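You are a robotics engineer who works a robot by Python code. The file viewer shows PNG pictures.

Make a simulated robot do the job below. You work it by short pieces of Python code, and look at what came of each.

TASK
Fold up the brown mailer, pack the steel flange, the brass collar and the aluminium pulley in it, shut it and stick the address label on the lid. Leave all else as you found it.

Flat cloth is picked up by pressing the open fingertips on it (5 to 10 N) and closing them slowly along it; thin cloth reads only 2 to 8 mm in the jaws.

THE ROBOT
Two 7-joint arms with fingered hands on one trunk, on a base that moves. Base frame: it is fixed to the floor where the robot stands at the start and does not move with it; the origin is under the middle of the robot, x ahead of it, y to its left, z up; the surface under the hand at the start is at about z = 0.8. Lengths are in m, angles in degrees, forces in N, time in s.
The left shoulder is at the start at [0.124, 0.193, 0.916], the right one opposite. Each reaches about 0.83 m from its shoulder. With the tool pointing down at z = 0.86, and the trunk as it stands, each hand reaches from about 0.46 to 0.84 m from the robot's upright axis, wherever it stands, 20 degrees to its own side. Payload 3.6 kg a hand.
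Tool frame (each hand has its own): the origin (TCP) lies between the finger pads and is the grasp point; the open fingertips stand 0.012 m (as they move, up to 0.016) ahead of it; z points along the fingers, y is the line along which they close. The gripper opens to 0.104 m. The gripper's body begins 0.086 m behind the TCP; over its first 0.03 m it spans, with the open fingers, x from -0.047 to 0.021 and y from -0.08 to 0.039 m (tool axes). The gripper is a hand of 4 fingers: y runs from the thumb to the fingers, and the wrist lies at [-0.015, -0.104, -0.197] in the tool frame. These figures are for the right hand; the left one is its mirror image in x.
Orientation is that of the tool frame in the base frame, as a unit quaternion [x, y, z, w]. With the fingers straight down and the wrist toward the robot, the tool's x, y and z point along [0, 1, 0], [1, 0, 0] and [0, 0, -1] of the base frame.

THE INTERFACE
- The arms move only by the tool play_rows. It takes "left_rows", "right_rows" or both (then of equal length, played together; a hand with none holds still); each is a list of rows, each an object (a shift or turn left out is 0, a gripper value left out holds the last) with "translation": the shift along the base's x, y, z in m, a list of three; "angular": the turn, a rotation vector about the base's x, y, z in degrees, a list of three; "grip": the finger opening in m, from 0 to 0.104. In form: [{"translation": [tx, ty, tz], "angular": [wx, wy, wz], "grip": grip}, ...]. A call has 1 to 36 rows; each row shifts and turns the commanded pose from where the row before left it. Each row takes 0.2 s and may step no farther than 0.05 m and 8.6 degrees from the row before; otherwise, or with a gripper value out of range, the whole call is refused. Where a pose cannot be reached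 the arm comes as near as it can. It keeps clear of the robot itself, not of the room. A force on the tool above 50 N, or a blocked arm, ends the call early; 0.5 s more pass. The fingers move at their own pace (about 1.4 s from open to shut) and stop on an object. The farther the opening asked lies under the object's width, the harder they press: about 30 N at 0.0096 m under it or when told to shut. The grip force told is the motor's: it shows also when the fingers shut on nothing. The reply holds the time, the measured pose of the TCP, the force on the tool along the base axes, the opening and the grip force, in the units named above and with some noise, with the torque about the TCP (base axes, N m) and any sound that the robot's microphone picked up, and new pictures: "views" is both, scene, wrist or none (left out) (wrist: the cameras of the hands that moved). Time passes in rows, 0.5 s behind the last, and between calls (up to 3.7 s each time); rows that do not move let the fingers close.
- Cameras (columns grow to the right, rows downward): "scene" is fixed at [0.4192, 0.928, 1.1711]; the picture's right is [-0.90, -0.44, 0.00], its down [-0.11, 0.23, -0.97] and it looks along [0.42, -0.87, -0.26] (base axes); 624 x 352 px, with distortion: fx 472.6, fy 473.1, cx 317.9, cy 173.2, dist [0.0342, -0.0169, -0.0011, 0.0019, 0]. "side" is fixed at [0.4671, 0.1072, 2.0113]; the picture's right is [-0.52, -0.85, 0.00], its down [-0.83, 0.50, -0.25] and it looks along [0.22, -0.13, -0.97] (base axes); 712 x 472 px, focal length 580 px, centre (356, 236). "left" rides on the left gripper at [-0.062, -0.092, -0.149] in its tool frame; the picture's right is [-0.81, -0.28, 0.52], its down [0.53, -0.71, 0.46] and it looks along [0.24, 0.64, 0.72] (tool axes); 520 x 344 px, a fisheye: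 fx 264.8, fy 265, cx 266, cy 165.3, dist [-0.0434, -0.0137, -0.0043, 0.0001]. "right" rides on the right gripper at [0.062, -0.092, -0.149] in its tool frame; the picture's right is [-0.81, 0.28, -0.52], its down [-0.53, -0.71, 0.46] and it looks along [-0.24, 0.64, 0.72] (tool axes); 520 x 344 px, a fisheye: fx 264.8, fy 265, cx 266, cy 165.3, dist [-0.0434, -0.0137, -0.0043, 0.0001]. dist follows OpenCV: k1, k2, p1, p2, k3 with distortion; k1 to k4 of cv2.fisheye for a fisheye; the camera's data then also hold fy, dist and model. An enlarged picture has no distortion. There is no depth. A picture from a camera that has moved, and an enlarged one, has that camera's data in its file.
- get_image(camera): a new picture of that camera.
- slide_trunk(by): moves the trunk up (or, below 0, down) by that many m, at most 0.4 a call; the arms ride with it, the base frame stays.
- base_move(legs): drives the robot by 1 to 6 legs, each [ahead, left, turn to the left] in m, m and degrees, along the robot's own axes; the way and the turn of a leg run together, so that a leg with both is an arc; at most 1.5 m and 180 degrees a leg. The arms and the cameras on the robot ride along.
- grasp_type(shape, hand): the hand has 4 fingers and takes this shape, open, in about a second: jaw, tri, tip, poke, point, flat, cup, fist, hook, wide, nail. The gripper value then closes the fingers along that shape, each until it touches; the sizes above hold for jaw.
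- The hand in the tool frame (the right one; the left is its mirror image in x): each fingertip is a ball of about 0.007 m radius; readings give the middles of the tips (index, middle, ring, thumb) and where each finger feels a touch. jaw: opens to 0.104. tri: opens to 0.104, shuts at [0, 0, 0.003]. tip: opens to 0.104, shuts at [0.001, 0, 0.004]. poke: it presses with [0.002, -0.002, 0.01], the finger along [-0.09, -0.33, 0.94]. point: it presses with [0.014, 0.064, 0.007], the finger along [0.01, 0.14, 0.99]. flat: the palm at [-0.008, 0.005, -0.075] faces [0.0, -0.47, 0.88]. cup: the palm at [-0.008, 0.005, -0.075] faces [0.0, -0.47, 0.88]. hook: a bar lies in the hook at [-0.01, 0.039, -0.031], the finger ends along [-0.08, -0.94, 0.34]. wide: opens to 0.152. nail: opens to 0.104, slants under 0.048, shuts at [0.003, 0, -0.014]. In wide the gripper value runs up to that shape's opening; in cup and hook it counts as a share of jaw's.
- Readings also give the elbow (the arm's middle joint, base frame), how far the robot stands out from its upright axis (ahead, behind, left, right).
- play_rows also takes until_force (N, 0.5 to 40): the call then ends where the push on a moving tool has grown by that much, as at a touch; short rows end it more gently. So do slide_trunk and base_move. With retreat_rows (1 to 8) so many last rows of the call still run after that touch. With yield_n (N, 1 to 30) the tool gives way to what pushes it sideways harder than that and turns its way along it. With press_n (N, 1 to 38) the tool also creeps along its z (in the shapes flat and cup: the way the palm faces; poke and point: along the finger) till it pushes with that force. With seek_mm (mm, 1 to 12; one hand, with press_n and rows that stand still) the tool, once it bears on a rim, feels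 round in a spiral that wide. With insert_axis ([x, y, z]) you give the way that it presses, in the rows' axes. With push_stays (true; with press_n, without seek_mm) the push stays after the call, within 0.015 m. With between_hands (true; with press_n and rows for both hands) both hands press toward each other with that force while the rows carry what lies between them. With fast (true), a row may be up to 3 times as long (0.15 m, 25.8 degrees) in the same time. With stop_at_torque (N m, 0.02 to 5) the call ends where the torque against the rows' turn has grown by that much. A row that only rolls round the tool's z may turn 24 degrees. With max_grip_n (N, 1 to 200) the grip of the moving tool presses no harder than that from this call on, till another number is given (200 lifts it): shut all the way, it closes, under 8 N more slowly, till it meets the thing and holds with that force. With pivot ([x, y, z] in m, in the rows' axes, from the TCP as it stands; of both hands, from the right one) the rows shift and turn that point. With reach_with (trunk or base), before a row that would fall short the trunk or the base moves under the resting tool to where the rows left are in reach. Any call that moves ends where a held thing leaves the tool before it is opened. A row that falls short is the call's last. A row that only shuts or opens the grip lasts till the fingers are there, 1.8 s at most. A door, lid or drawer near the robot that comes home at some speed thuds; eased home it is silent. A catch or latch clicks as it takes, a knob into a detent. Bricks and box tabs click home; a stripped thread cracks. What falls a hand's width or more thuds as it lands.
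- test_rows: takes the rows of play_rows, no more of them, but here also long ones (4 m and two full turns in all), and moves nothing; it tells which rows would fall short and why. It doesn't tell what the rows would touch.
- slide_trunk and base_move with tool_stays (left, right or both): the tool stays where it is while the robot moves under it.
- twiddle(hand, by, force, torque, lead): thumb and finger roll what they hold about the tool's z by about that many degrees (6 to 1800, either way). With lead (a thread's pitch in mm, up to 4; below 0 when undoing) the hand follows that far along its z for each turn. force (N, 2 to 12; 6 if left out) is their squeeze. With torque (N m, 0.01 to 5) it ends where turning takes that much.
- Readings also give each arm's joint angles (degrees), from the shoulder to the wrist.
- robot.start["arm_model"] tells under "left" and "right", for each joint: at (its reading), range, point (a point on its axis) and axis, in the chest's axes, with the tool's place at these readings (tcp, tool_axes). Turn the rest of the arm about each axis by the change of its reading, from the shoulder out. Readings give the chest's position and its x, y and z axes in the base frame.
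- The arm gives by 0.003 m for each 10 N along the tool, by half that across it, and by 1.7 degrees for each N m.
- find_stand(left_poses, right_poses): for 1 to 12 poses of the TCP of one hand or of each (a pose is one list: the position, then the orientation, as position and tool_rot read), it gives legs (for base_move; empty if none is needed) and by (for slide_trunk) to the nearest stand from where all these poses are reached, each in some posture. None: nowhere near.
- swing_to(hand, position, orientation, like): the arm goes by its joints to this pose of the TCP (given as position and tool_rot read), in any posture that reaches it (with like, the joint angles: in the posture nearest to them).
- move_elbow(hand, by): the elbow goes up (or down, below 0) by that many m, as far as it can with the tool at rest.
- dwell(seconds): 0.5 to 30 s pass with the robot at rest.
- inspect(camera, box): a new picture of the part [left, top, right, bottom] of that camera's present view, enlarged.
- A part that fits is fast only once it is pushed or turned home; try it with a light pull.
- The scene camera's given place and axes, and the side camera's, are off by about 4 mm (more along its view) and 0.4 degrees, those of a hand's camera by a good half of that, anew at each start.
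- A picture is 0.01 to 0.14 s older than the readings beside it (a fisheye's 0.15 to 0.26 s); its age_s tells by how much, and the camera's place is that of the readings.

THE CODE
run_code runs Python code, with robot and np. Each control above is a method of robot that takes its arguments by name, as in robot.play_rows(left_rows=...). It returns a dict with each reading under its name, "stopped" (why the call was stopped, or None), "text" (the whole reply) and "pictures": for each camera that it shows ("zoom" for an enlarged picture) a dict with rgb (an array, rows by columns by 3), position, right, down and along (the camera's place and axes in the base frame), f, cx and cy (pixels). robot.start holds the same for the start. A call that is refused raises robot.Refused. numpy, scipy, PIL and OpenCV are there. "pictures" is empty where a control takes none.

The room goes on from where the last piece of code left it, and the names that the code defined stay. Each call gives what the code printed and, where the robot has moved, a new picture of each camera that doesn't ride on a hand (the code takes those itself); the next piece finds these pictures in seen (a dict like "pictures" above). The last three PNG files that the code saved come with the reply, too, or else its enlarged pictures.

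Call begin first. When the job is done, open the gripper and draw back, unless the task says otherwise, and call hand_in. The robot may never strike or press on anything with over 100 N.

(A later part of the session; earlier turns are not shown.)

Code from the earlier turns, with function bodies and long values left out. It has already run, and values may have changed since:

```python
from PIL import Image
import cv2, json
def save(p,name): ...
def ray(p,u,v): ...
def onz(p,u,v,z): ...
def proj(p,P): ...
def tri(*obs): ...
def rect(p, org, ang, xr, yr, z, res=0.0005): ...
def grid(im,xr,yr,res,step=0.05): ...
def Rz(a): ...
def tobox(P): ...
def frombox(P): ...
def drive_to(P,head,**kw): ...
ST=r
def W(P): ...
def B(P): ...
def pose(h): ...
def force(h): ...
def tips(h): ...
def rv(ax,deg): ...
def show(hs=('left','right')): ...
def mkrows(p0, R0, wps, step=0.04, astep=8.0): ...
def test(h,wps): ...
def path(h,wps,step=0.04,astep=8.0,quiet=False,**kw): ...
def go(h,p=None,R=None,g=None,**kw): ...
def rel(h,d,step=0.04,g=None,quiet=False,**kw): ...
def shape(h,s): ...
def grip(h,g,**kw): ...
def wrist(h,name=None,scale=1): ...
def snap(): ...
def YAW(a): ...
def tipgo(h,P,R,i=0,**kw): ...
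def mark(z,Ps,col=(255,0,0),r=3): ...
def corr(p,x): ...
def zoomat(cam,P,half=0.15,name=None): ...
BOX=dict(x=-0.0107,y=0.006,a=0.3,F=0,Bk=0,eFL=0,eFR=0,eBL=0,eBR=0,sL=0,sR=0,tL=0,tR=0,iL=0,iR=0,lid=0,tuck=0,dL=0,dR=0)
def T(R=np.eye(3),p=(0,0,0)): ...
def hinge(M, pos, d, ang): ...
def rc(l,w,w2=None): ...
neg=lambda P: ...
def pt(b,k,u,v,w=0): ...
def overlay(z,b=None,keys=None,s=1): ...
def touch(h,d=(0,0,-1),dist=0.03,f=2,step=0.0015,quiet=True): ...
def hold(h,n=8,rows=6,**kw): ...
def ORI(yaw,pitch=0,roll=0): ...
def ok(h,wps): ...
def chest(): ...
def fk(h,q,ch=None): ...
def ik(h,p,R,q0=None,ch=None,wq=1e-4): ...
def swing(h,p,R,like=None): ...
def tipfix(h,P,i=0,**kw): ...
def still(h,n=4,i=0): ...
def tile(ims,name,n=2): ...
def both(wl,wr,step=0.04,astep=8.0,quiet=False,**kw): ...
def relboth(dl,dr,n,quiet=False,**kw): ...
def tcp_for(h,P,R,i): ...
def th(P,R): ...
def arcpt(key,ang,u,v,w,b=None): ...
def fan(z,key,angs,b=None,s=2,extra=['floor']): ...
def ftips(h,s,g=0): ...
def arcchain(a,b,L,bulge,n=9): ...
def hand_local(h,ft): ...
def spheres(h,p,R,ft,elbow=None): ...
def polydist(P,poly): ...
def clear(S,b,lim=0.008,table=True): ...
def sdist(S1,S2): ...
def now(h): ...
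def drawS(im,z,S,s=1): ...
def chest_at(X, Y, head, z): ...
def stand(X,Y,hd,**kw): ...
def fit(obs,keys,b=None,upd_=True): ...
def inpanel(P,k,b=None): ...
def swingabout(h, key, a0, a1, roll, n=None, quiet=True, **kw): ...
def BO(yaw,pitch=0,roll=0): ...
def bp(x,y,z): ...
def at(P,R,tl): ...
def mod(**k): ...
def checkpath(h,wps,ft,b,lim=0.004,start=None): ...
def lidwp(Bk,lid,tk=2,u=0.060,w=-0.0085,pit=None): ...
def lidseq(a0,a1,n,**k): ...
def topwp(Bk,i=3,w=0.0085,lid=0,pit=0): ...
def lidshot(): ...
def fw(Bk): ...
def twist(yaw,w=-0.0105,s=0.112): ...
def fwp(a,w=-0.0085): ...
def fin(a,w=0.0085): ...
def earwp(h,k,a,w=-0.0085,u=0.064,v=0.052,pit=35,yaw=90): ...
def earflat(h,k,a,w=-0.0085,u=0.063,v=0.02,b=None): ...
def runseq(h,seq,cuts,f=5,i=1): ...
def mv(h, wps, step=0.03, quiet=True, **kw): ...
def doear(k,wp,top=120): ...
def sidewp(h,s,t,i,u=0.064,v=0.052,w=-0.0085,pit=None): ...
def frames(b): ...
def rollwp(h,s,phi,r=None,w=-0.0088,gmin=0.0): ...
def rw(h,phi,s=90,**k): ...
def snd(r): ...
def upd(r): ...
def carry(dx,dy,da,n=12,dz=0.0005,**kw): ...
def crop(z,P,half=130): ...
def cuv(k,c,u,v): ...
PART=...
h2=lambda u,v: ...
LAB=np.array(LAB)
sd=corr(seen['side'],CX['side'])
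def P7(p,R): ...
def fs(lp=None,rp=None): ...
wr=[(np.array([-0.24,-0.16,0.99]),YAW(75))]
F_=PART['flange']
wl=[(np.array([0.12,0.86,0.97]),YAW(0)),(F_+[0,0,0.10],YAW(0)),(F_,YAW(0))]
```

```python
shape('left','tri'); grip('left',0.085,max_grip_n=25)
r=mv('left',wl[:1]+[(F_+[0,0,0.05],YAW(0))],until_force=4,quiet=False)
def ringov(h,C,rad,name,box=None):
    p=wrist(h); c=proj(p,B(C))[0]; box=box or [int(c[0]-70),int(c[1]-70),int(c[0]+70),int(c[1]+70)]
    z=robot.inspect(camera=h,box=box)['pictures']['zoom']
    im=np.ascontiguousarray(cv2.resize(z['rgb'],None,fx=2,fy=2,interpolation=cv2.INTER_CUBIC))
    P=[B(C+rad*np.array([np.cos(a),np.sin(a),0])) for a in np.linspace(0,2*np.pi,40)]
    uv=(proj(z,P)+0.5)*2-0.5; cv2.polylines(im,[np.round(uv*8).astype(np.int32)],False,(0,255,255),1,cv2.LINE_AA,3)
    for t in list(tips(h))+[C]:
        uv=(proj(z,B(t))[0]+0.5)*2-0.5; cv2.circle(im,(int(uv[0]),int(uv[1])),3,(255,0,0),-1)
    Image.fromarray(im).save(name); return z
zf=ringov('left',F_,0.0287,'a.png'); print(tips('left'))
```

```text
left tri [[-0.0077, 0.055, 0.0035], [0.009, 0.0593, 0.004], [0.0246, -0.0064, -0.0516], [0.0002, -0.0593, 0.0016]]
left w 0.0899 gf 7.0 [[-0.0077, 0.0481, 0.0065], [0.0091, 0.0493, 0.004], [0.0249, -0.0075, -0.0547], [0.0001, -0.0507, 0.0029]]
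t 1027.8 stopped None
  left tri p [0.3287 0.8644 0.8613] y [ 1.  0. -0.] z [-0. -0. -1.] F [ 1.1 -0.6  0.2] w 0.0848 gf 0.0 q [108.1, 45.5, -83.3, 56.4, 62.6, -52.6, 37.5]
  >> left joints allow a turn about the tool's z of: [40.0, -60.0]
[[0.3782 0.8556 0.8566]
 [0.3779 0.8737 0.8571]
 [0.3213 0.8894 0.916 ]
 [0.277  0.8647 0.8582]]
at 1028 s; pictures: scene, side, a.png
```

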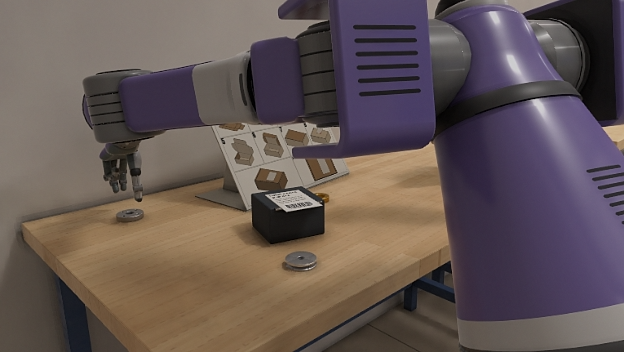

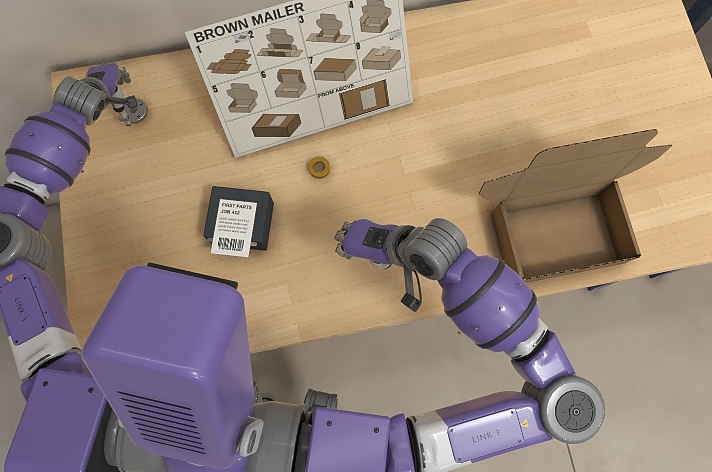

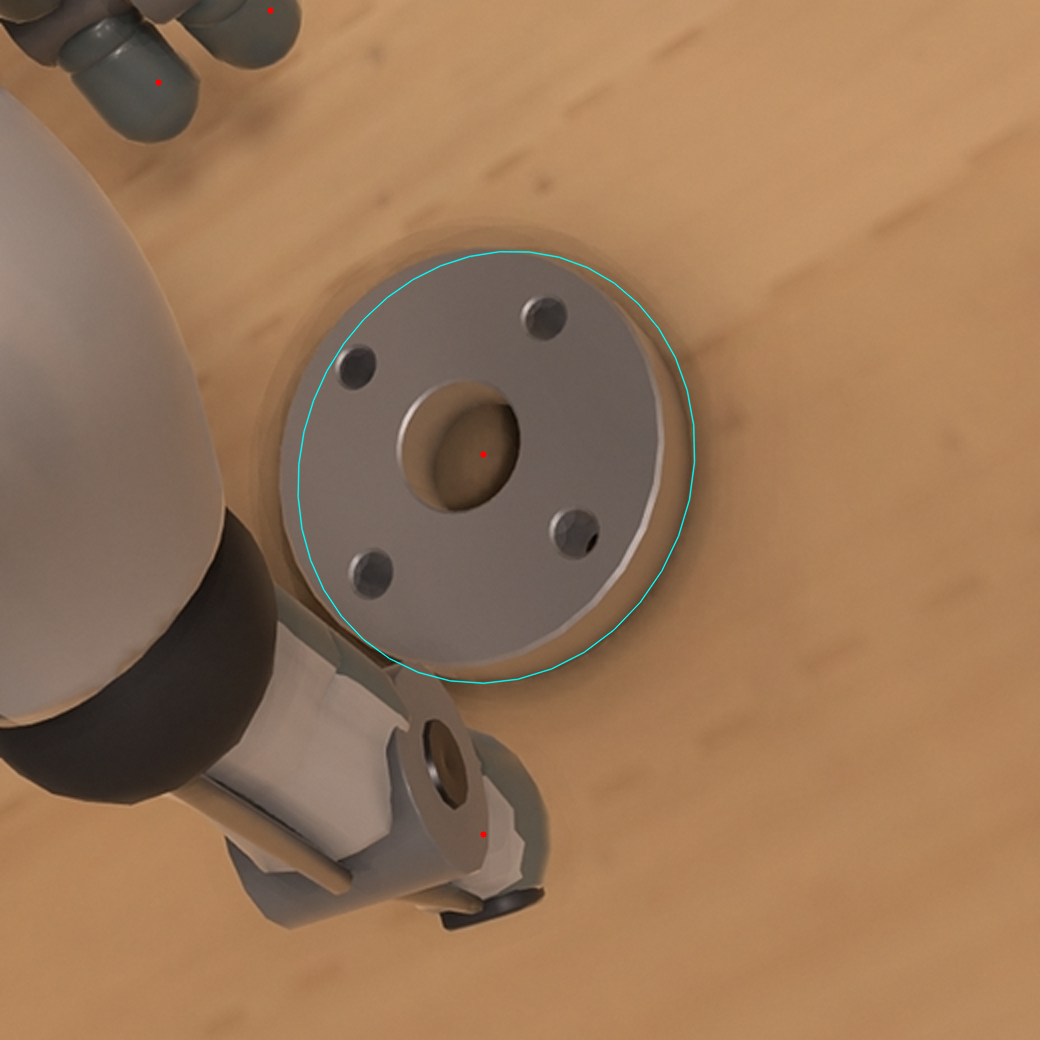

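```python
C=W(onz(zf,*h2(458,446),0.812)); print(C)
C=0.5*(C+F_)+[0.0,0.0005,0]
def pick(h,C,R,g_lift=0.03,n=25):
    r=path(h,[(np.array([C[0],C[1],0.822]),R)],step=0.01,quiet=True,until_force=3)
    if r['stopped']: print('early touch',pose(h)[0]); return False
    r=touch(h,[0,0,-1],0.015,2); p,_=pose(h); print('touch z',p[2],r['stopped'] is not None, tips(h)[:,2])
    path(h,[(np.array([C[0],C[1],p[2]+0.0015]),R)],quiet=True)
    upd(robot.play_rows(**{h+'_rows':[{'grip':0.0},{},{}]},max_grip_n=n)); still(h); print(ST[h+'_grip_width'],ST[h+'_grip_force'],tips(h))
    return True
if pick('left',C,YAW(0)):
    p,R=pose('left'); path('left',[(p+[0,0,0.02],R)],step=0.005,quiet=True); still('left'); print(ST['left_grip_width'])
    ringov('left',pose('left')[0],0.0287,'a.png')
```

```text
[0.3338 0.8679 0.812 ]
touch z 0.8125 True [0.8082 0.8078 0.8673 0.809 ]
meanF [-0.65  0.33  0.11] tip [0.3637 0.8575 0.8081] tool tip [-0.0091, 0.0321, 0.0048] [[-0.0083, 0.0282, 0.0038], [0.0084, 0.0279, 0.004], None, [-0.0008, -0.0294, 0.0025]] 
0.0459 24.6 [[0.3637 0.8575 0.8081]
 [0.3633 0.8757 0.8089]
 [0.3271 0.892  0.8796]
 [0.2983 0.867  0.8104]]
meanF [-0.09 -0.28 -2.12] tip [0.3651 0.8592 0.8283] tool tip [-0.0091, 0.0321, 0.0048] [[-0.0081, 0.0282, 0.004], [0.008, 0.0282, 0.0038], None, [0.0005, -0.0294, 0.0031]] 
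0.0456
at 1038 s; pictures: scene, side, a.png
```

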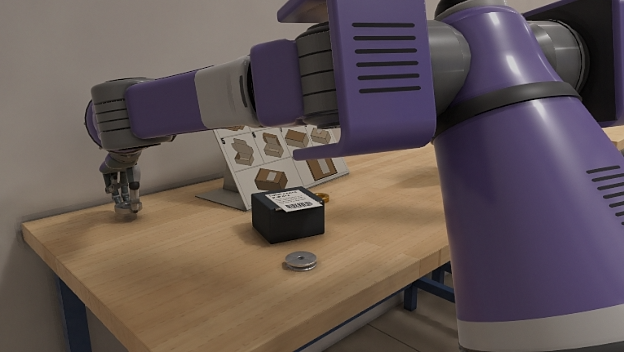

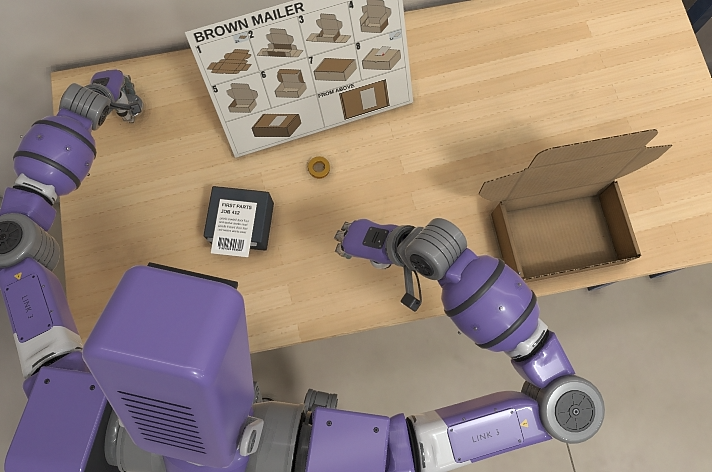

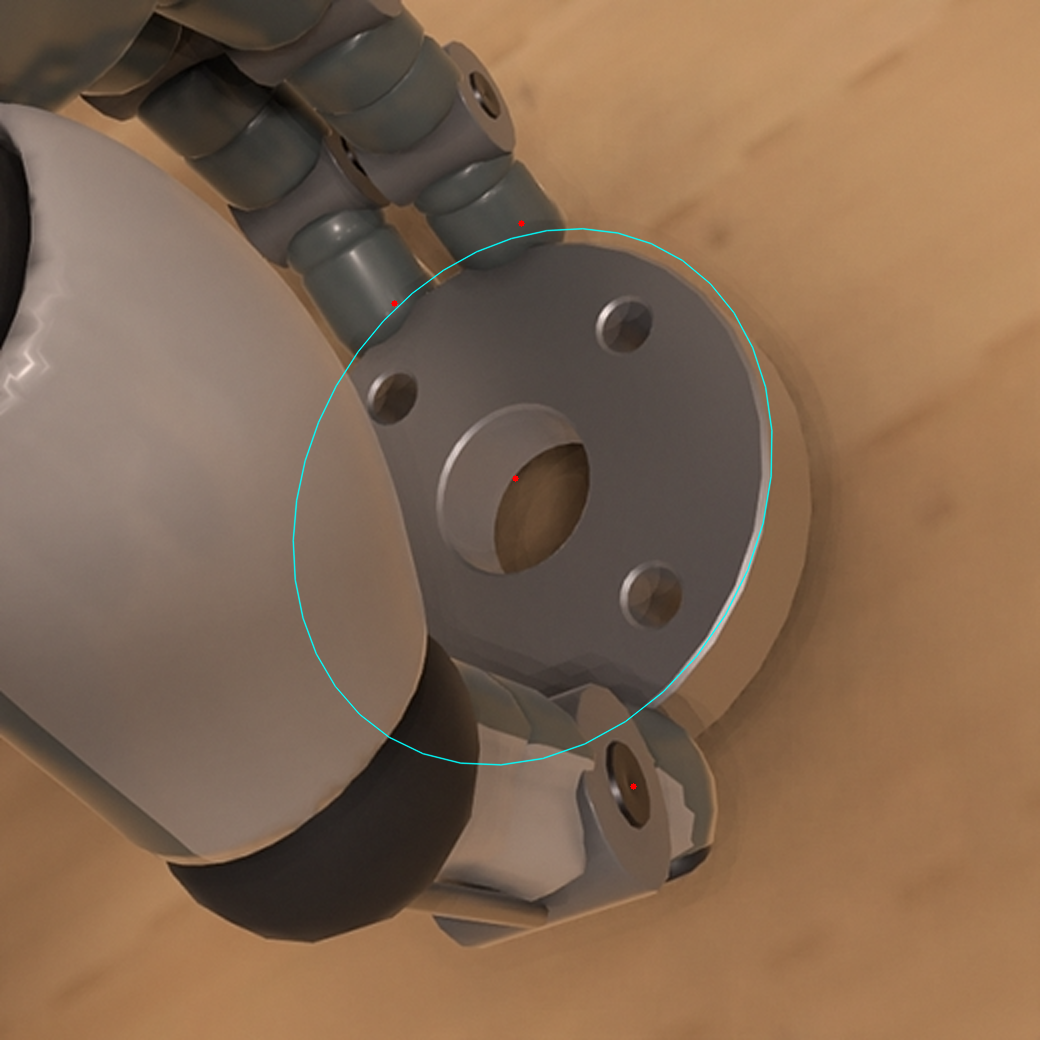

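```python
p,R=pose('left')
wl=[(p+[-0.01,0,0.06],R),(np.array([0.20,0.87,0.96]),R),(np.array([0.06,0.86,0.97]),YAW(-10))]
if ok('left',wl): path('left',wl,step=0.02)
Cc=PART['collar']; Rc=YAW(48)
wr=[(np.array([0.06,0.46,0.96]),Rc),(Cc+[0,0,0.05],Rc)]
if ok('right',wr+[(Cc,Rc)]):
    shape('right','tri'); grip('right',0.072,max_grip_n=25)
    mv('right',wr,until_force=4,quiet=False)
    zc=ringov('right',Cc,0.0237,'a.png')
```

```text
every row is in reach
t 1042.7 stopped None
  left tri p [0.0595 0.858  0.9712] y [ 0.99 -0.17  0.  ] z [ 0.   -0.01 -1.  ] F [ 0.4  0.6 -2.2] w 0.0453 gf 25.3 q [118.5, 84.4, -81.3, 134.4, 62.9, -75.8, 61.3]
  >> left_touch: [[-0.008, 0.0271, 0.0037], [0.0092, 0.028, 0.0032], -, [0.0003, -0.029, 0.0035]] | left joints allow a turn about the tool's z of: [220.0, -110.0]
every row is in reach
right tri [[0.0072, 0.0576, 0.0031], [-0.0089, 0.0583, 0.0035], [-0.0252, -0.0089, -0.0526], [-0.0002, -0.0593, 0.0017]]
right w 0.0671 gf 0.0 [[0.0092, 0.0415, 0.0036], [-0.0093, 0.0416, 0.0028], [-0.0247, -0.0068, -0.0566], [-0.0005, -0.0387, 0.0026]]
t 1058.4 stopped None
  right tri p [0.1187 0.4786 0.8645] y [ 0.66  0.75 -0.  ] z [-0. -0. -1.] F [-0.4  0.2 -0.7] w 0.074 gf 0.1 q [103.6, 27.4, -75.3, 69.8, 92.1, -58.6, -31.2]
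  >> left_touch: [[-0.007, 0.028, 0.0038], [0.0085, 0.028, 0.0041], -, [-0.001, -0.0278, 0.0035]] | right joints allow a turn about the tool's z of: [160.0, -40.0]
at 1058 s; pictures: scene, side, a.png
```

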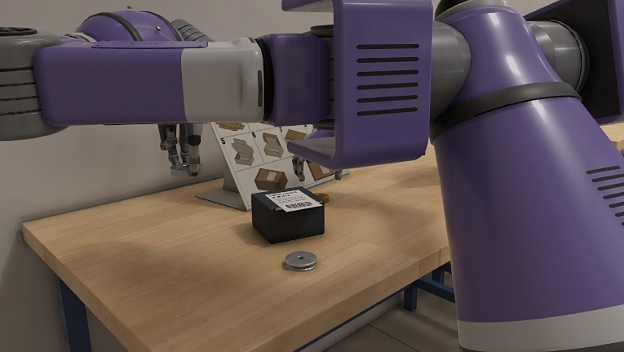

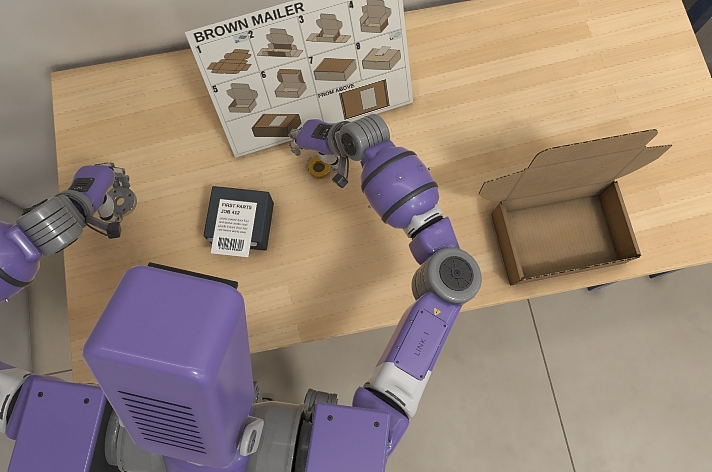

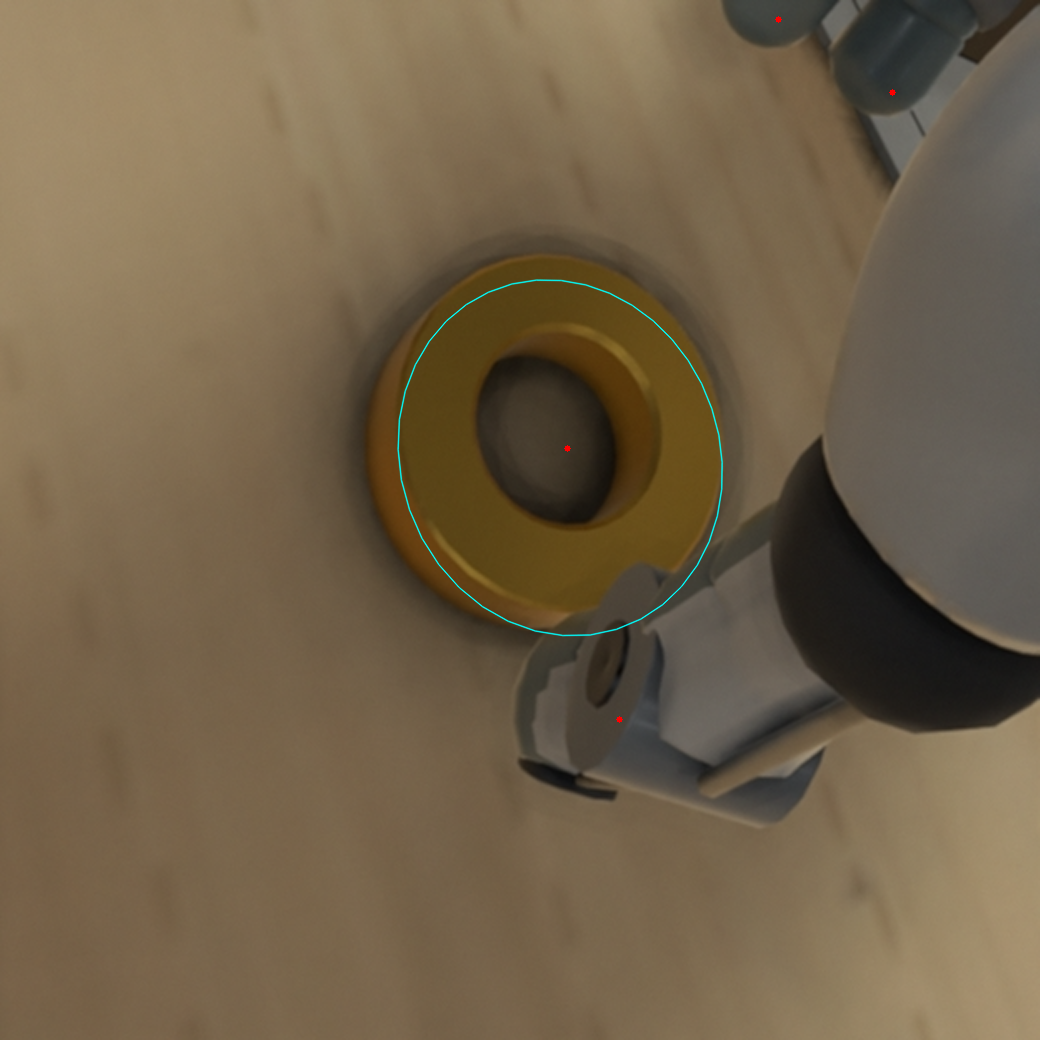

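```python
C=W(onz(zc,*h2(568,424),0.8135)); print(C); C=0.5*(C+Cc)
if pick('right',C,Rc):
    p,R=pose('right'); path('right',[(p+[0,0,0.02],R)],step=0.005,quiet=True); still('right'); print(ST['right_grip_width'])
    ringov('right',pose('right')[0],0.0237,'a.png')
```

```text
[0.1201 0.4811 0.8135]
touch z 0.8116 True [0.8076 0.8076 0.8707 0.8083]
meanF [-0.29 -0.09  0.18] tip [0.129  0.5043 0.8093] tool tip [0.0092, 0.0246, 0.0035] [[0.0072, 0.0217, 0.0044], [-0.0075, 0.0232, 0.004], None, [0.0004, -0.0246, 0.003]] 
0.0369 24.9 [[0.129  0.5043 0.8093]
 [0.1446 0.4941 0.8094]
 [0.1343 0.4587 0.8779]
 [0.0999 0.4578 0.8097]]
meanF [-0.08 -0.25 -1.33] tip [0.1276 0.5038 0.8286] tool tip [0.0092, 0.0246, 0.0035] [[0.0078, 0.0221, 0.0048], [-0.0077, 0.023, 0.0043], None, [-0.0003, -0.0242, 0.0026]] 
0.0369
at 1069 s; pictures: scene, side, a.png
```

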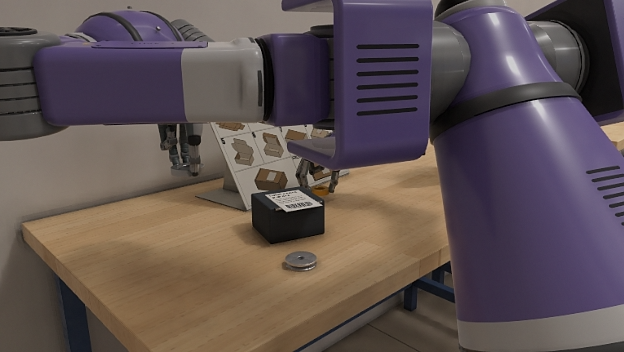

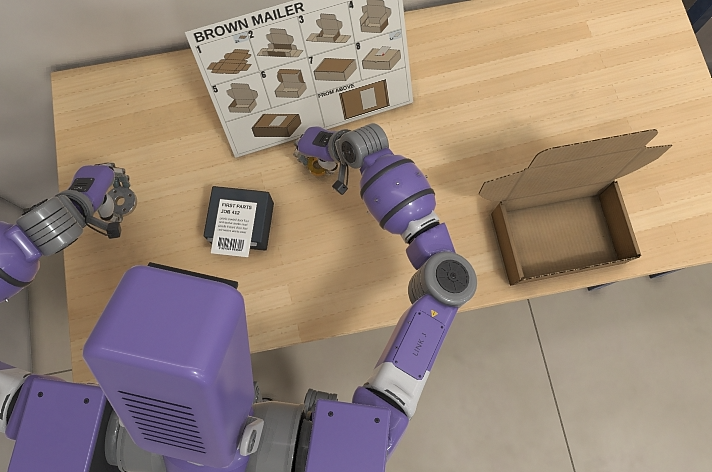

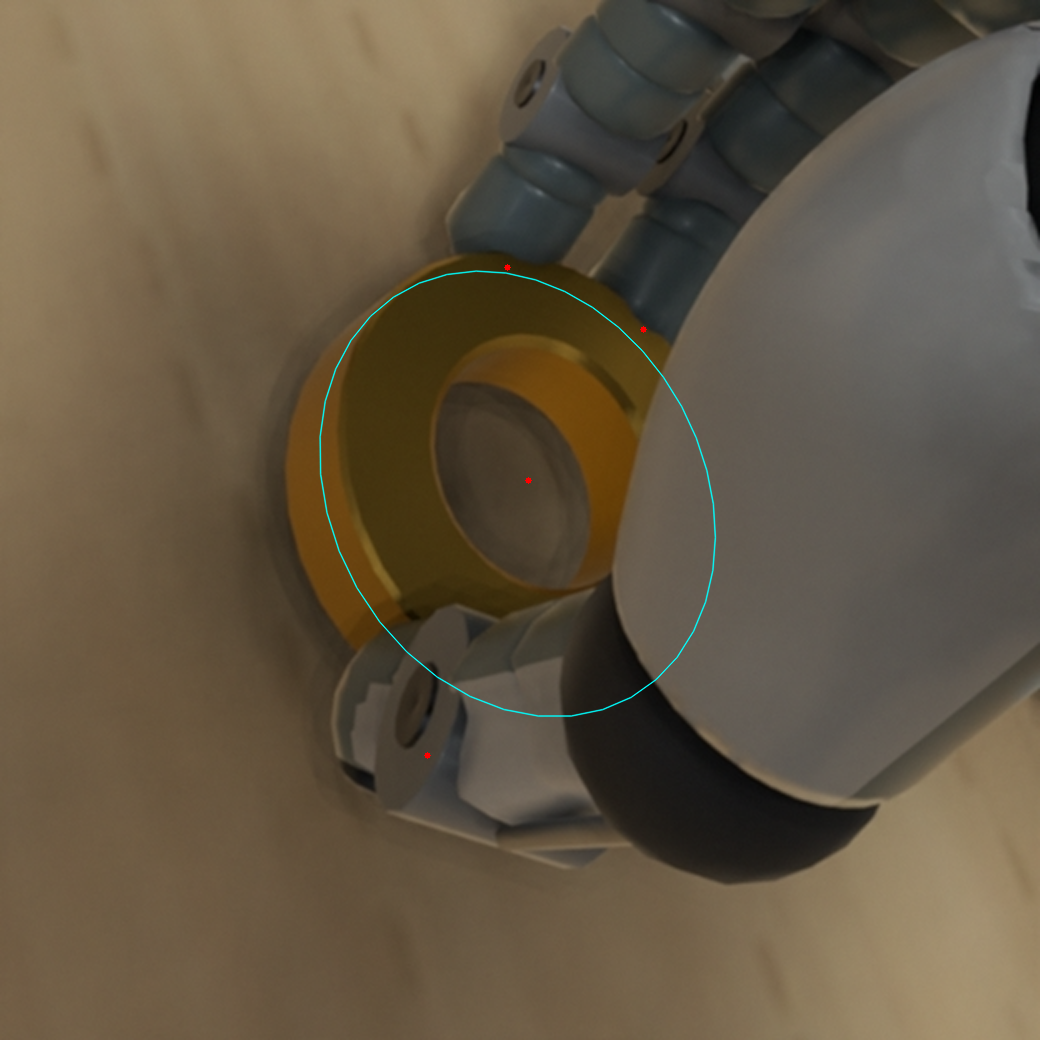

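```python
p,R=pose('right')
wr=[(p+[-0.02,-0.005,0.07],R),(np.array([-0.02,0.40,0.965]),R),(np.array([-0.105,0.35,0.97]),YAW(35))]
if ok('right',wr):
    path('right',wr,step=0.02)
    stand(-0.67,0.60,0)
    if not ST['stopped']: stand(-0.66,0.0,0)
    show()
zd=zoomat('side',bp(0,0,0.88),0.26)
Image.fromarray(overlay(zd,BOX,['sL','tL','F','Bk','sR','tR','lid','tuck','dL','dR'],2)).save('c.png')
```

```text
every row is in reach
t 1072.8 stopped None
  right tri p [-0.1042  0.3522  0.9721] y [ 0.82  0.57 -0.  ] z [ 0.   -0.01 -1.  ] F [-0.2  0.5 -0.8] w 0.0365 gf 25.1 q [102.1, 78.2, -64.5, 120.1, 98.8, -62.6, -13.6]
  >> left_touch: [[-0.0076, 0.0284, 0.0043], [0.0081, 0.0273, 0.0045], -, [0.0, -0.0284, 0.003]] | right_touch: [[0.007, 0.0216, 0.0041], [-0.0082, 0.0225, 0.0037], -, [-0.0005, -0.0244, 0.0029]] | right joints allow a turn about the tool's z of: [160.0, -170.0]
stand [-0.6623  0.6062] -0.2 None
stand [-0.6604  0.0014] -0.2 None
t 1081.8 stopped None
  left tri p [-0.2127  0.2968  0.9693] y [ 0.99  0.14 -0.  ] z [-0. -0. -1.] F [ 0.4 -0.6 -2.5] w 0.0446 gf 25.1 q [117.8, 84.2, -81.8, 134.3, 62.2, -75.2, 61.6]
  right tri p [-0.214  -0.2363  0.97  ] y [ 0.6   0.8  -0.01] z [-0.   -0.01 -1.  ] F [-0.3  1.2 -0.6] w 0.0355 gf 25.3 q [102.1, 78.2, -64.5, 120.1, 98.8, -62.6, -13.6]
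  >> left_touch: [[-0.0085, 0.0276, 0.0039], [0.0076, 0.0284, 0.0043], -, [0.0001, -0.0291, 0.0024]] | right_touch: [[0.0056, 0.0222, 0.004], [-0.0078, 0.0239, 0.0043], -, [-0.0002, -0.0247, 0.0032]]
at 1082 s; pictures: scene, side, c.png
```

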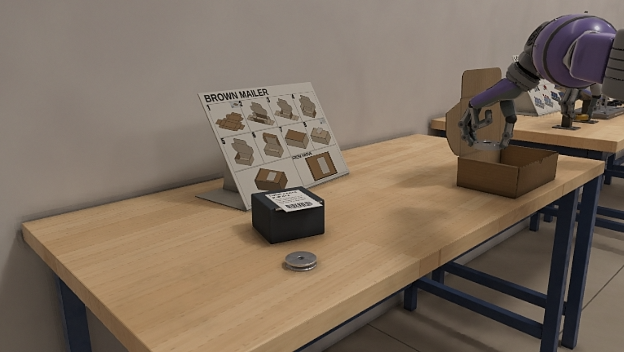

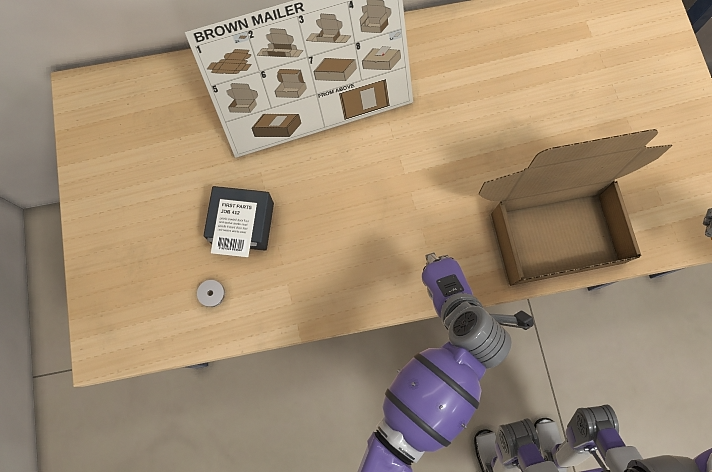

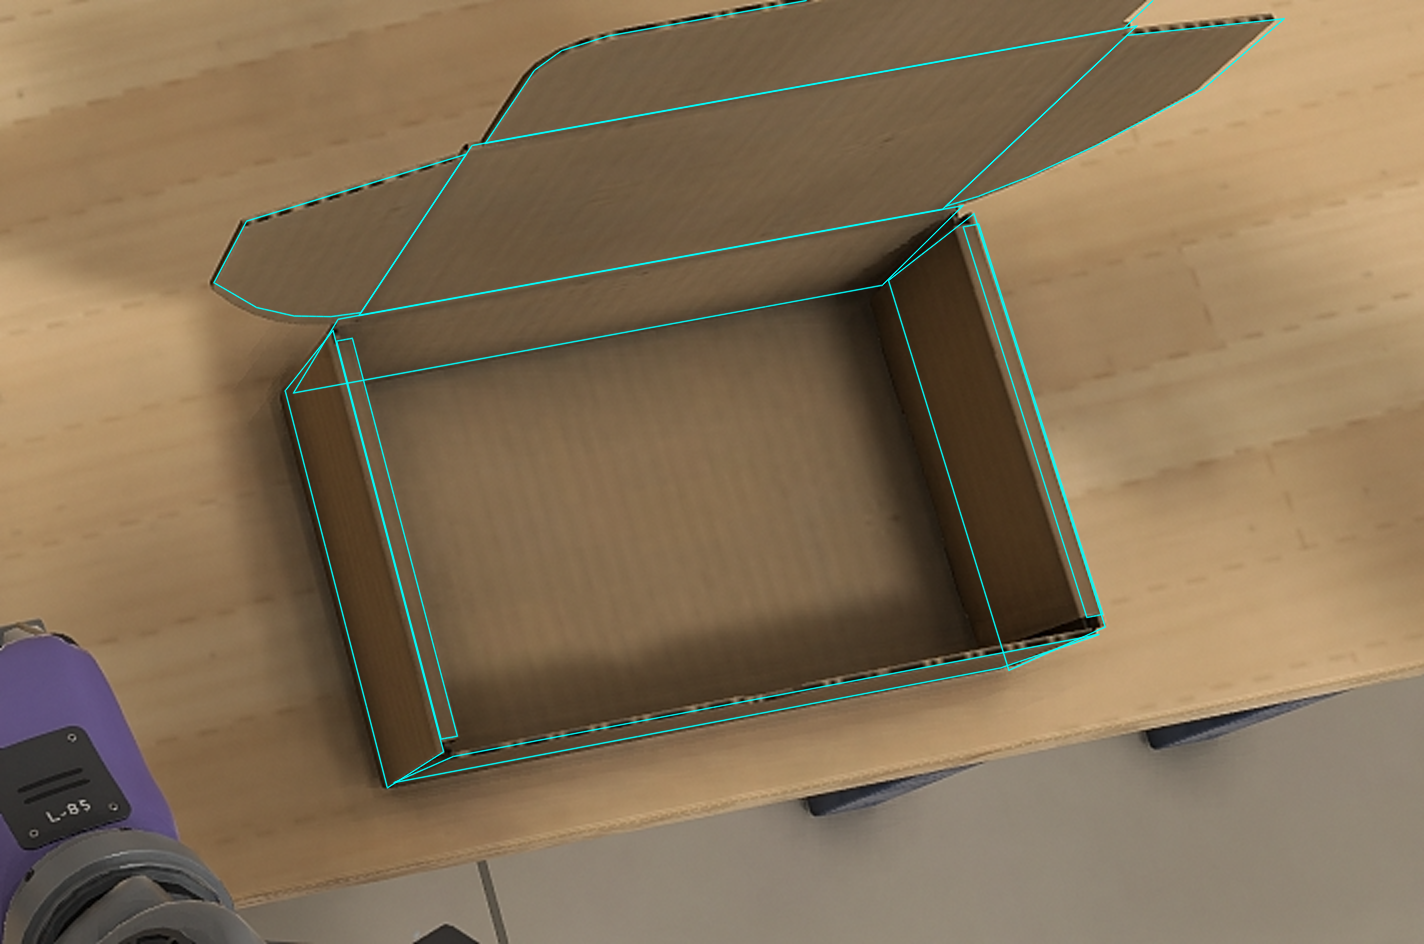

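```python
BOX.update(F=88.5,Bk=87,lid=0.2)
def place(h,xy,R,gopen,back):
    ft=np.array(ST[h+'_fingertips']); P=bp(xy[0],xy[1],0.826)
    w=[(P+[-0.025,0,0.125],R),(P+[0,0,0.09],R),(P,R)]
    fo=ft.copy(); fo[:2,1]+=0.008; fo[3,1]-=0.008
    if not (checkpath(h,w,fo,BOX,lim=0.005) and ok(h,w)): return False
    r=mv(h,w[:1],step=0.025)
    r=mv(h,w[1:],step=0.015,until_force=4)
    if r['stopped']: return False
    r=touch(h,[0,0,-1],0.02,2.5); p,_=pose(h); print('touch',p,r['stopped'] is not None); still(h)
    if not r['stopped']: return False
    grip(h,gopen); still(h)
    r=mv(h,[(p+[0,0,0.11],R),(p+[-0.03,0,0.135],R),back],step=0.02,until_force=4); return True
print(place('left',(0.002,0.058),BO(0),0.068,(np.array([-0.20,0.27,0.97]),YAW(0))))
zd=zoomat('side',bp(0,0,0.88),0.26,'c.png')
```

```text
clear
every row is in reach
touch [-0.1307  0.063   0.817 ] True
meanF [ 0.08 -0.07 -1.85] tip [-0.0978  0.0549  0.8131] tool tip [-0.0083, 0.0326, 0.0039] [[-0.0081, 0.0275, 0.0045], [0.0083, 0.0275, 0.0039], None, [0.0016, -0.0286, 0.0027]] 
left w 0.069 gf 0.1 [[-0.0082, 0.0416, 0.0042], [0.0096, 0.0422, 0.0042], [0.0248, -0.0078, -0.0562], [0.0, -0.0433, 0.0032]]
meanF [-0.02  0.11  0.05] tip [-0.0902  0.0556  0.8121] tool tip [-0.0082, 0.0416, 0.0042] None 
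True
at 1112 s; pictures: scene, side, c.png
```

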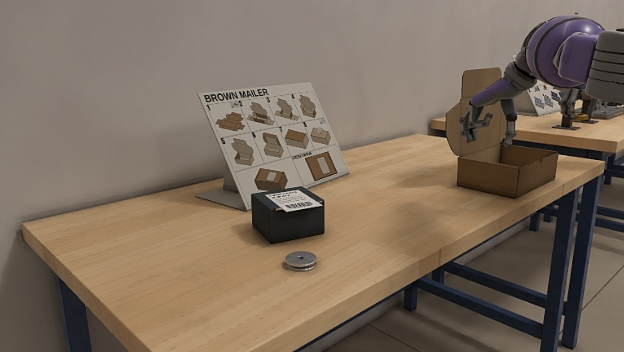

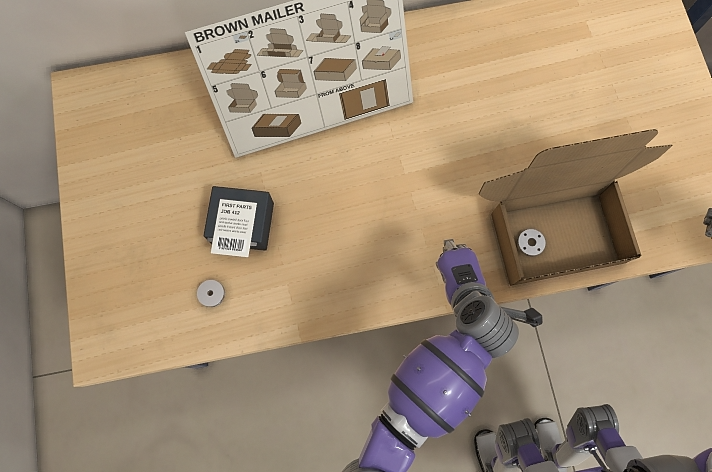

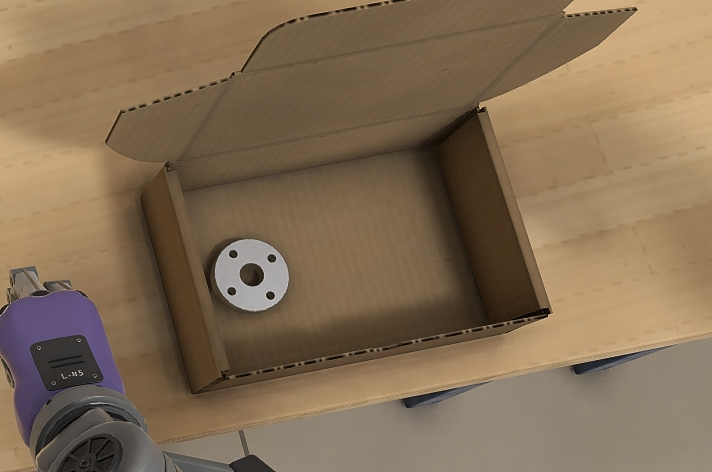

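```python
res=place('right',(0.002,-0.001),BO(0),0.058,(np.array([-0.22,-0.24,0.97]),YAW(50))); print(res)
zd=zoomat('side',bp(0,0,0.88),0.26,'c.png')
if res:
    grip('left',0.082)
    stand(-0.66,0.55,0)
    Pp=PART['pulley']; wl=[(Pp+[-0.02,0,0.13],YAW(0)),(Pp+[0,0,0.05],YAW(0))]
    ok('left',wl+[(Pp,YAW(0))]); show('left')
```

```text
clear
every row is in reach
touch [-0.1311  0.0051  0.8169] True
meanF [-0.2   0.06  0.66] tip [-0.1047  0.0136  0.8137] tool tip [0.0081, 0.0265, 0.0033] [[0.0068, 0.0223, 0.0036], [-0.0071, 0.0242, 0.0036], None, [0.0009, -0.0243, 0.0032]] 
right w 0.0589 gf 0.0 [[0.0094, 0.0363, 0.0033], [-0.0092, 0.0363, 0.0036], [-0.0251, -0.0072, -0.0557], [-0.0003, -0.0385, 0.0029]]
meanF [ 0.41  0.39 -0.15] tip [-0.0949  0.0149  0.8135] tool tip [0.0094, 0.0363, 0.0033] None 
True
left w 0.0814 gf 0.1 [[-0.0097, 0.0481, 0.0036], [0.0075, 0.0471, 0.0033], [0.0253, -0.007, -0.055], [0.0003, -0.0476, 0.0024]]
stand [-0.656   0.5575] -0.8 None
every row is in reach
t 1149.1 stopped None
  left tri p [-0.1952  0.8199  0.9684] y [ 1.   -0.01  0.  ] z [ 0. -0. -1.] F [ 1.   0.1 -0.7] w 0.082 gf 0.1 q [118.6, 80.3, -82.8, 132.6, 63.6, -72.2, 56.4]
at 1149 s; pictures: scene, side, c.png
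```

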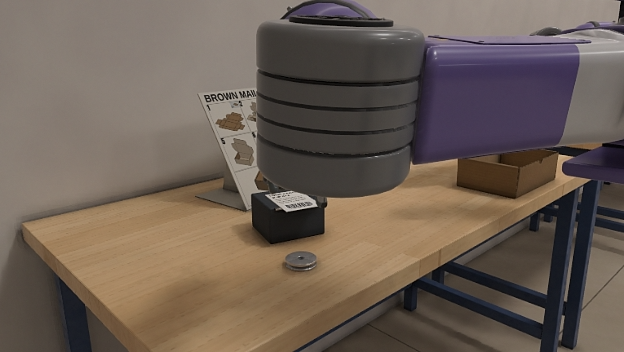

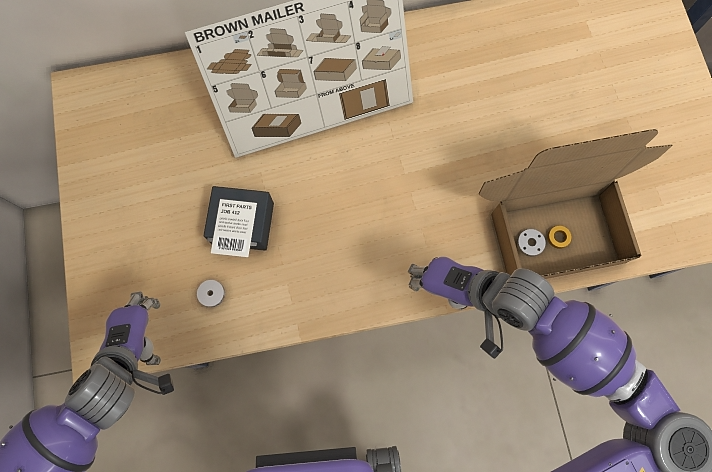

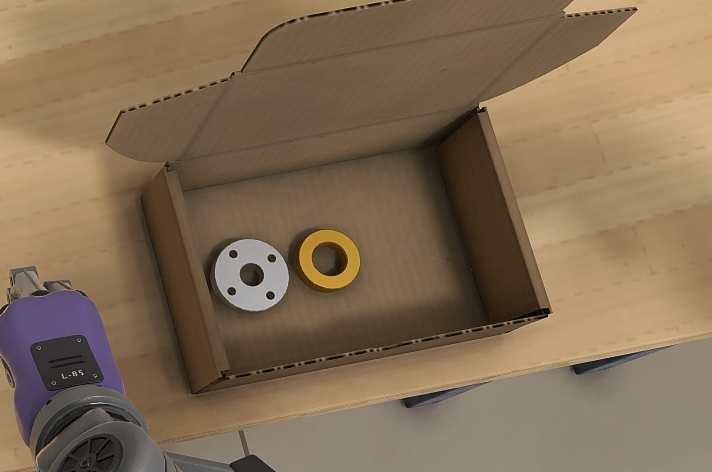

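```python
LC=LAB.mean(0); lx=((LAB[0]+LAB[1])-(LAB[2]+LAB[3])); lx[2]=0; lx/=np.linalg.norm(lx); LA=np.degrees(np.arctan2(lx[1],lx[0])); RL=rv('z',LA); print(LC,LA)
for nm,P in [('bar',(-0.0204,0.727,0.875)),('bar',(-0.0487,0.6319,0.8744)),('blk',(0.094,0.703,0.873)),('blk',(0.06,0.589,0.873)),('blk',(-0.044,0.62,0.873)),('blk',(-0.009,0.734,0.873))]: print(nm,((np.array(P)-LC)@RL).round(4))
OB={'label':((-0.0568,-0.0379,-0.0003),(0.0568,0.0379,0.0003)),'bar':((-0.0325,-0.05,-0.003),(-0.024,0.05,0.0)),'block':((-0.0245,-0.06,-0.0755),(0.084,0.06,-0.0005))}
def dclear(S,lim=0.02,skip=()):
    n,c,r=S; L=(c-LC)@RL; out={}
    for k,(lo,hi) in OB.items():
        if k in skip: continue
        d=np.linalg.norm(np.maximum(np.maximum(np.array(lo)-L,L-np.array(hi)),0),axis=1)-r
        for i in np.where(d<lim)[0]: out[(k,n[i])]=min(out.get((k,n[i]),9),d[i])
    d=c[:,2]-0.8-r
    for i in np.where((d<lim)&(c[:,0]>-0.26))[0]: out[('table',n[i])]=min(out.get(('table',n[i]),9),d[i])
    return ' '.join('%s/%s:%d'%(k[0],k[1],round(v*1000)) for k,v in sorted(out.items(),key=lambda kv:kv[1]))
ft=np.array(ST['left_fingertips'])
for yw in (0,-70,-90,-105):
    print(yw,[dclear(spheres('left',Pp+[0,0,dz],YAW(yw),ft),0.03) for dz in (0.0,0.04,0.07)])
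wl=[(np.array([-0.17,0.79,0.96]),YAW(-50)),(Pp+[-0.02,0,0.13],YAW(-100)),(Pp+[0,0,0.05],YAW(-100))]
ok('left',wl+[(Pp,YAW(-100))])
```

```text
[-0.0034  0.6699  0.8755] -17.009943280596357
bar [-0.0329  0.0496 -0.0005]
bar [-0.0322 -0.0496 -0.0011]
blk [ 0.0835  0.0602 -0.0025]
blk [ 0.0843 -0.0588 -0.0025]
blk [-0.0242 -0.0596 -0.0025]
blk [-0.0241  0.0597 -0.0025]
0 ['table/idxtip:3 table/midtip:3 table/thtip:4 table/idx:14 table/mid:14 table/th:15 label/idx:19 label/mid:27', 'label/idx:14 label/mid:25 label/idxtip:28', 'label/idxtip:17 label/idx:20']
-70 ['table/idxtip:3 table/midtip:3 table/thtip:4 label/ring:13 table/idx:14 table/mid:14 table/th:15 label/mid:21 label/palm:28', 'label/mid:21 label/ring:28', 'label/mid:29 label/midtip:30']
-90 ['table/idxtip:3 table/midtip:3 table/thtip:4 table/idx:14 table/mid:14 table/th:15 label/ring:21', '', '']
-105 ['table/idxtip:3 table/midtip:3 table/thtip:4 table/idx:14 table/mid:14 table/th:15', '', '']
every row is in reach
at 1149 s; pictures: scene, side
```

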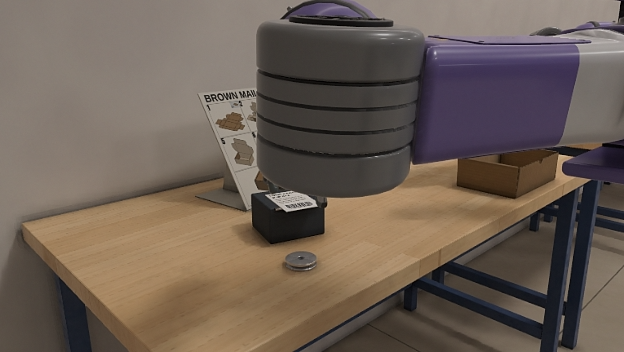

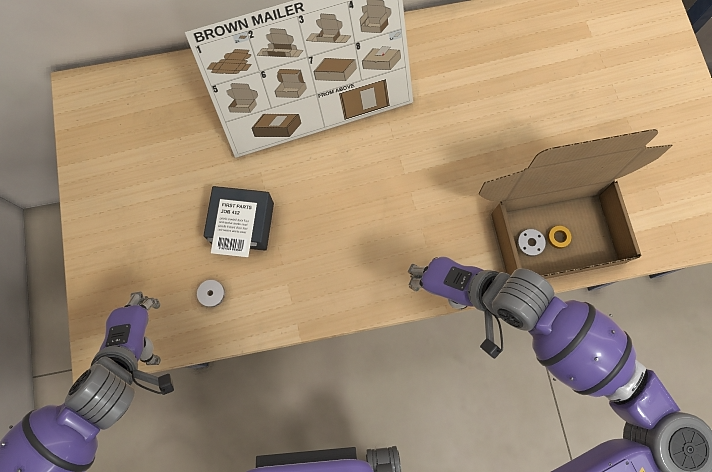

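```python
r=mv('left',wl,until_force=4,quiet=False)
zp=ringov('left',Pp,0.028,'a.png')
```

```text
t 1157.5 stopped None
  left tri p [-0.114   0.7482  0.865 ] y [-0.18 -0.98  0.  ] z [ 0. -0. -1.] F [-0.4  0.4 -0.1] w 0.0821 gf 0.0 q [106.9, 47.1, -82.6, 73.8, 118.4, -75.9, -79.2]
  >> left joints allow a turn about the tool's z of: [100.0, -220.0]
at 1158 s; pictures: scene, side, a.png
```

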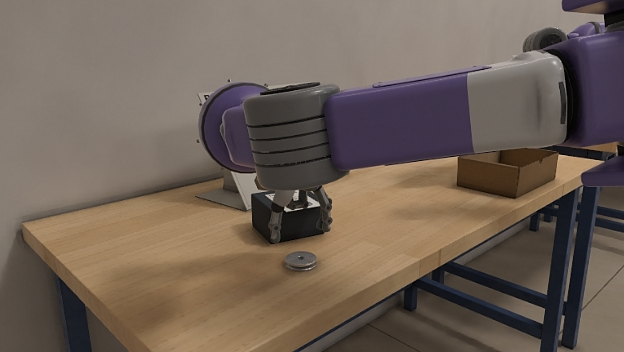

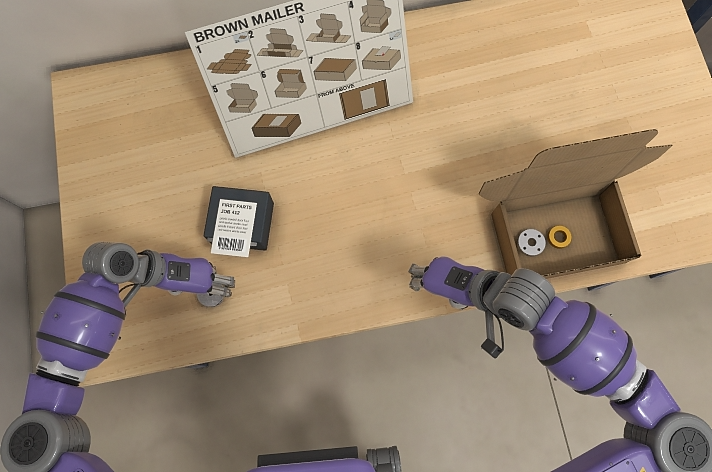

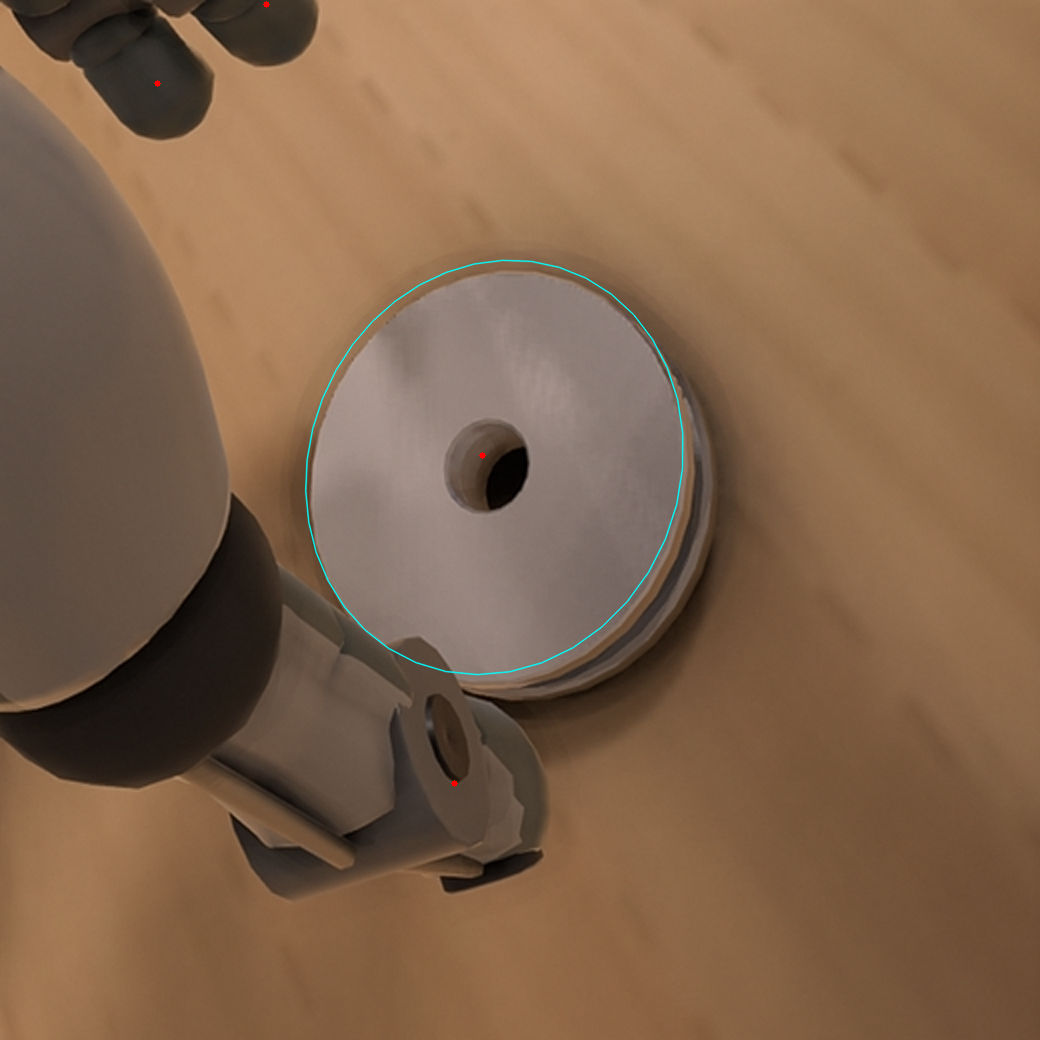

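```python
C=Pp+[-0.0003,0.0007,0]
if pick('left',C,YAW(-100),n=20):
    p,R=pose('left'); path('left',[(p+[-0.005,0,0.02],R)],step=0.005,quiet=True); still('left'); print(ST['left_grip_width'])
    ringov('left',pose('left')[0],0.028,'a.png')
```

```text
touch z 0.8141 True [0.8105 0.8101 0.869  0.8114]
meanF [-0.1   0.04 -0.23] tip [-0.1266  0.7205  0.8101] tool tip [-0.0085, 0.03, 0.0038] [[-0.0087, 0.0257, 0.0037], [0.0081, 0.0264, 0.0038], None, [0.0004, -0.0285, 0.0026]] 
0.045 20.4 [[-0.1266  0.7205  0.8101]
 [-0.1082  0.7169  0.81  ]
 [-0.0874  0.7496  0.8799]
 [-0.1071  0.7825  0.8115]]
meanF [ 0.1  -0.1  -0.55] tip [-0.1298  0.7203  0.83  ] tool tip [-0.0085, 0.03, 0.0038] [[-0.0084, 0.0253, 0.0048], [0.0084, 0.0261, 0.0043], None, [0.001, -0.0294, 0.0024]] 
0.0449
at 1168 s; pictures: scene, side, a.png
```

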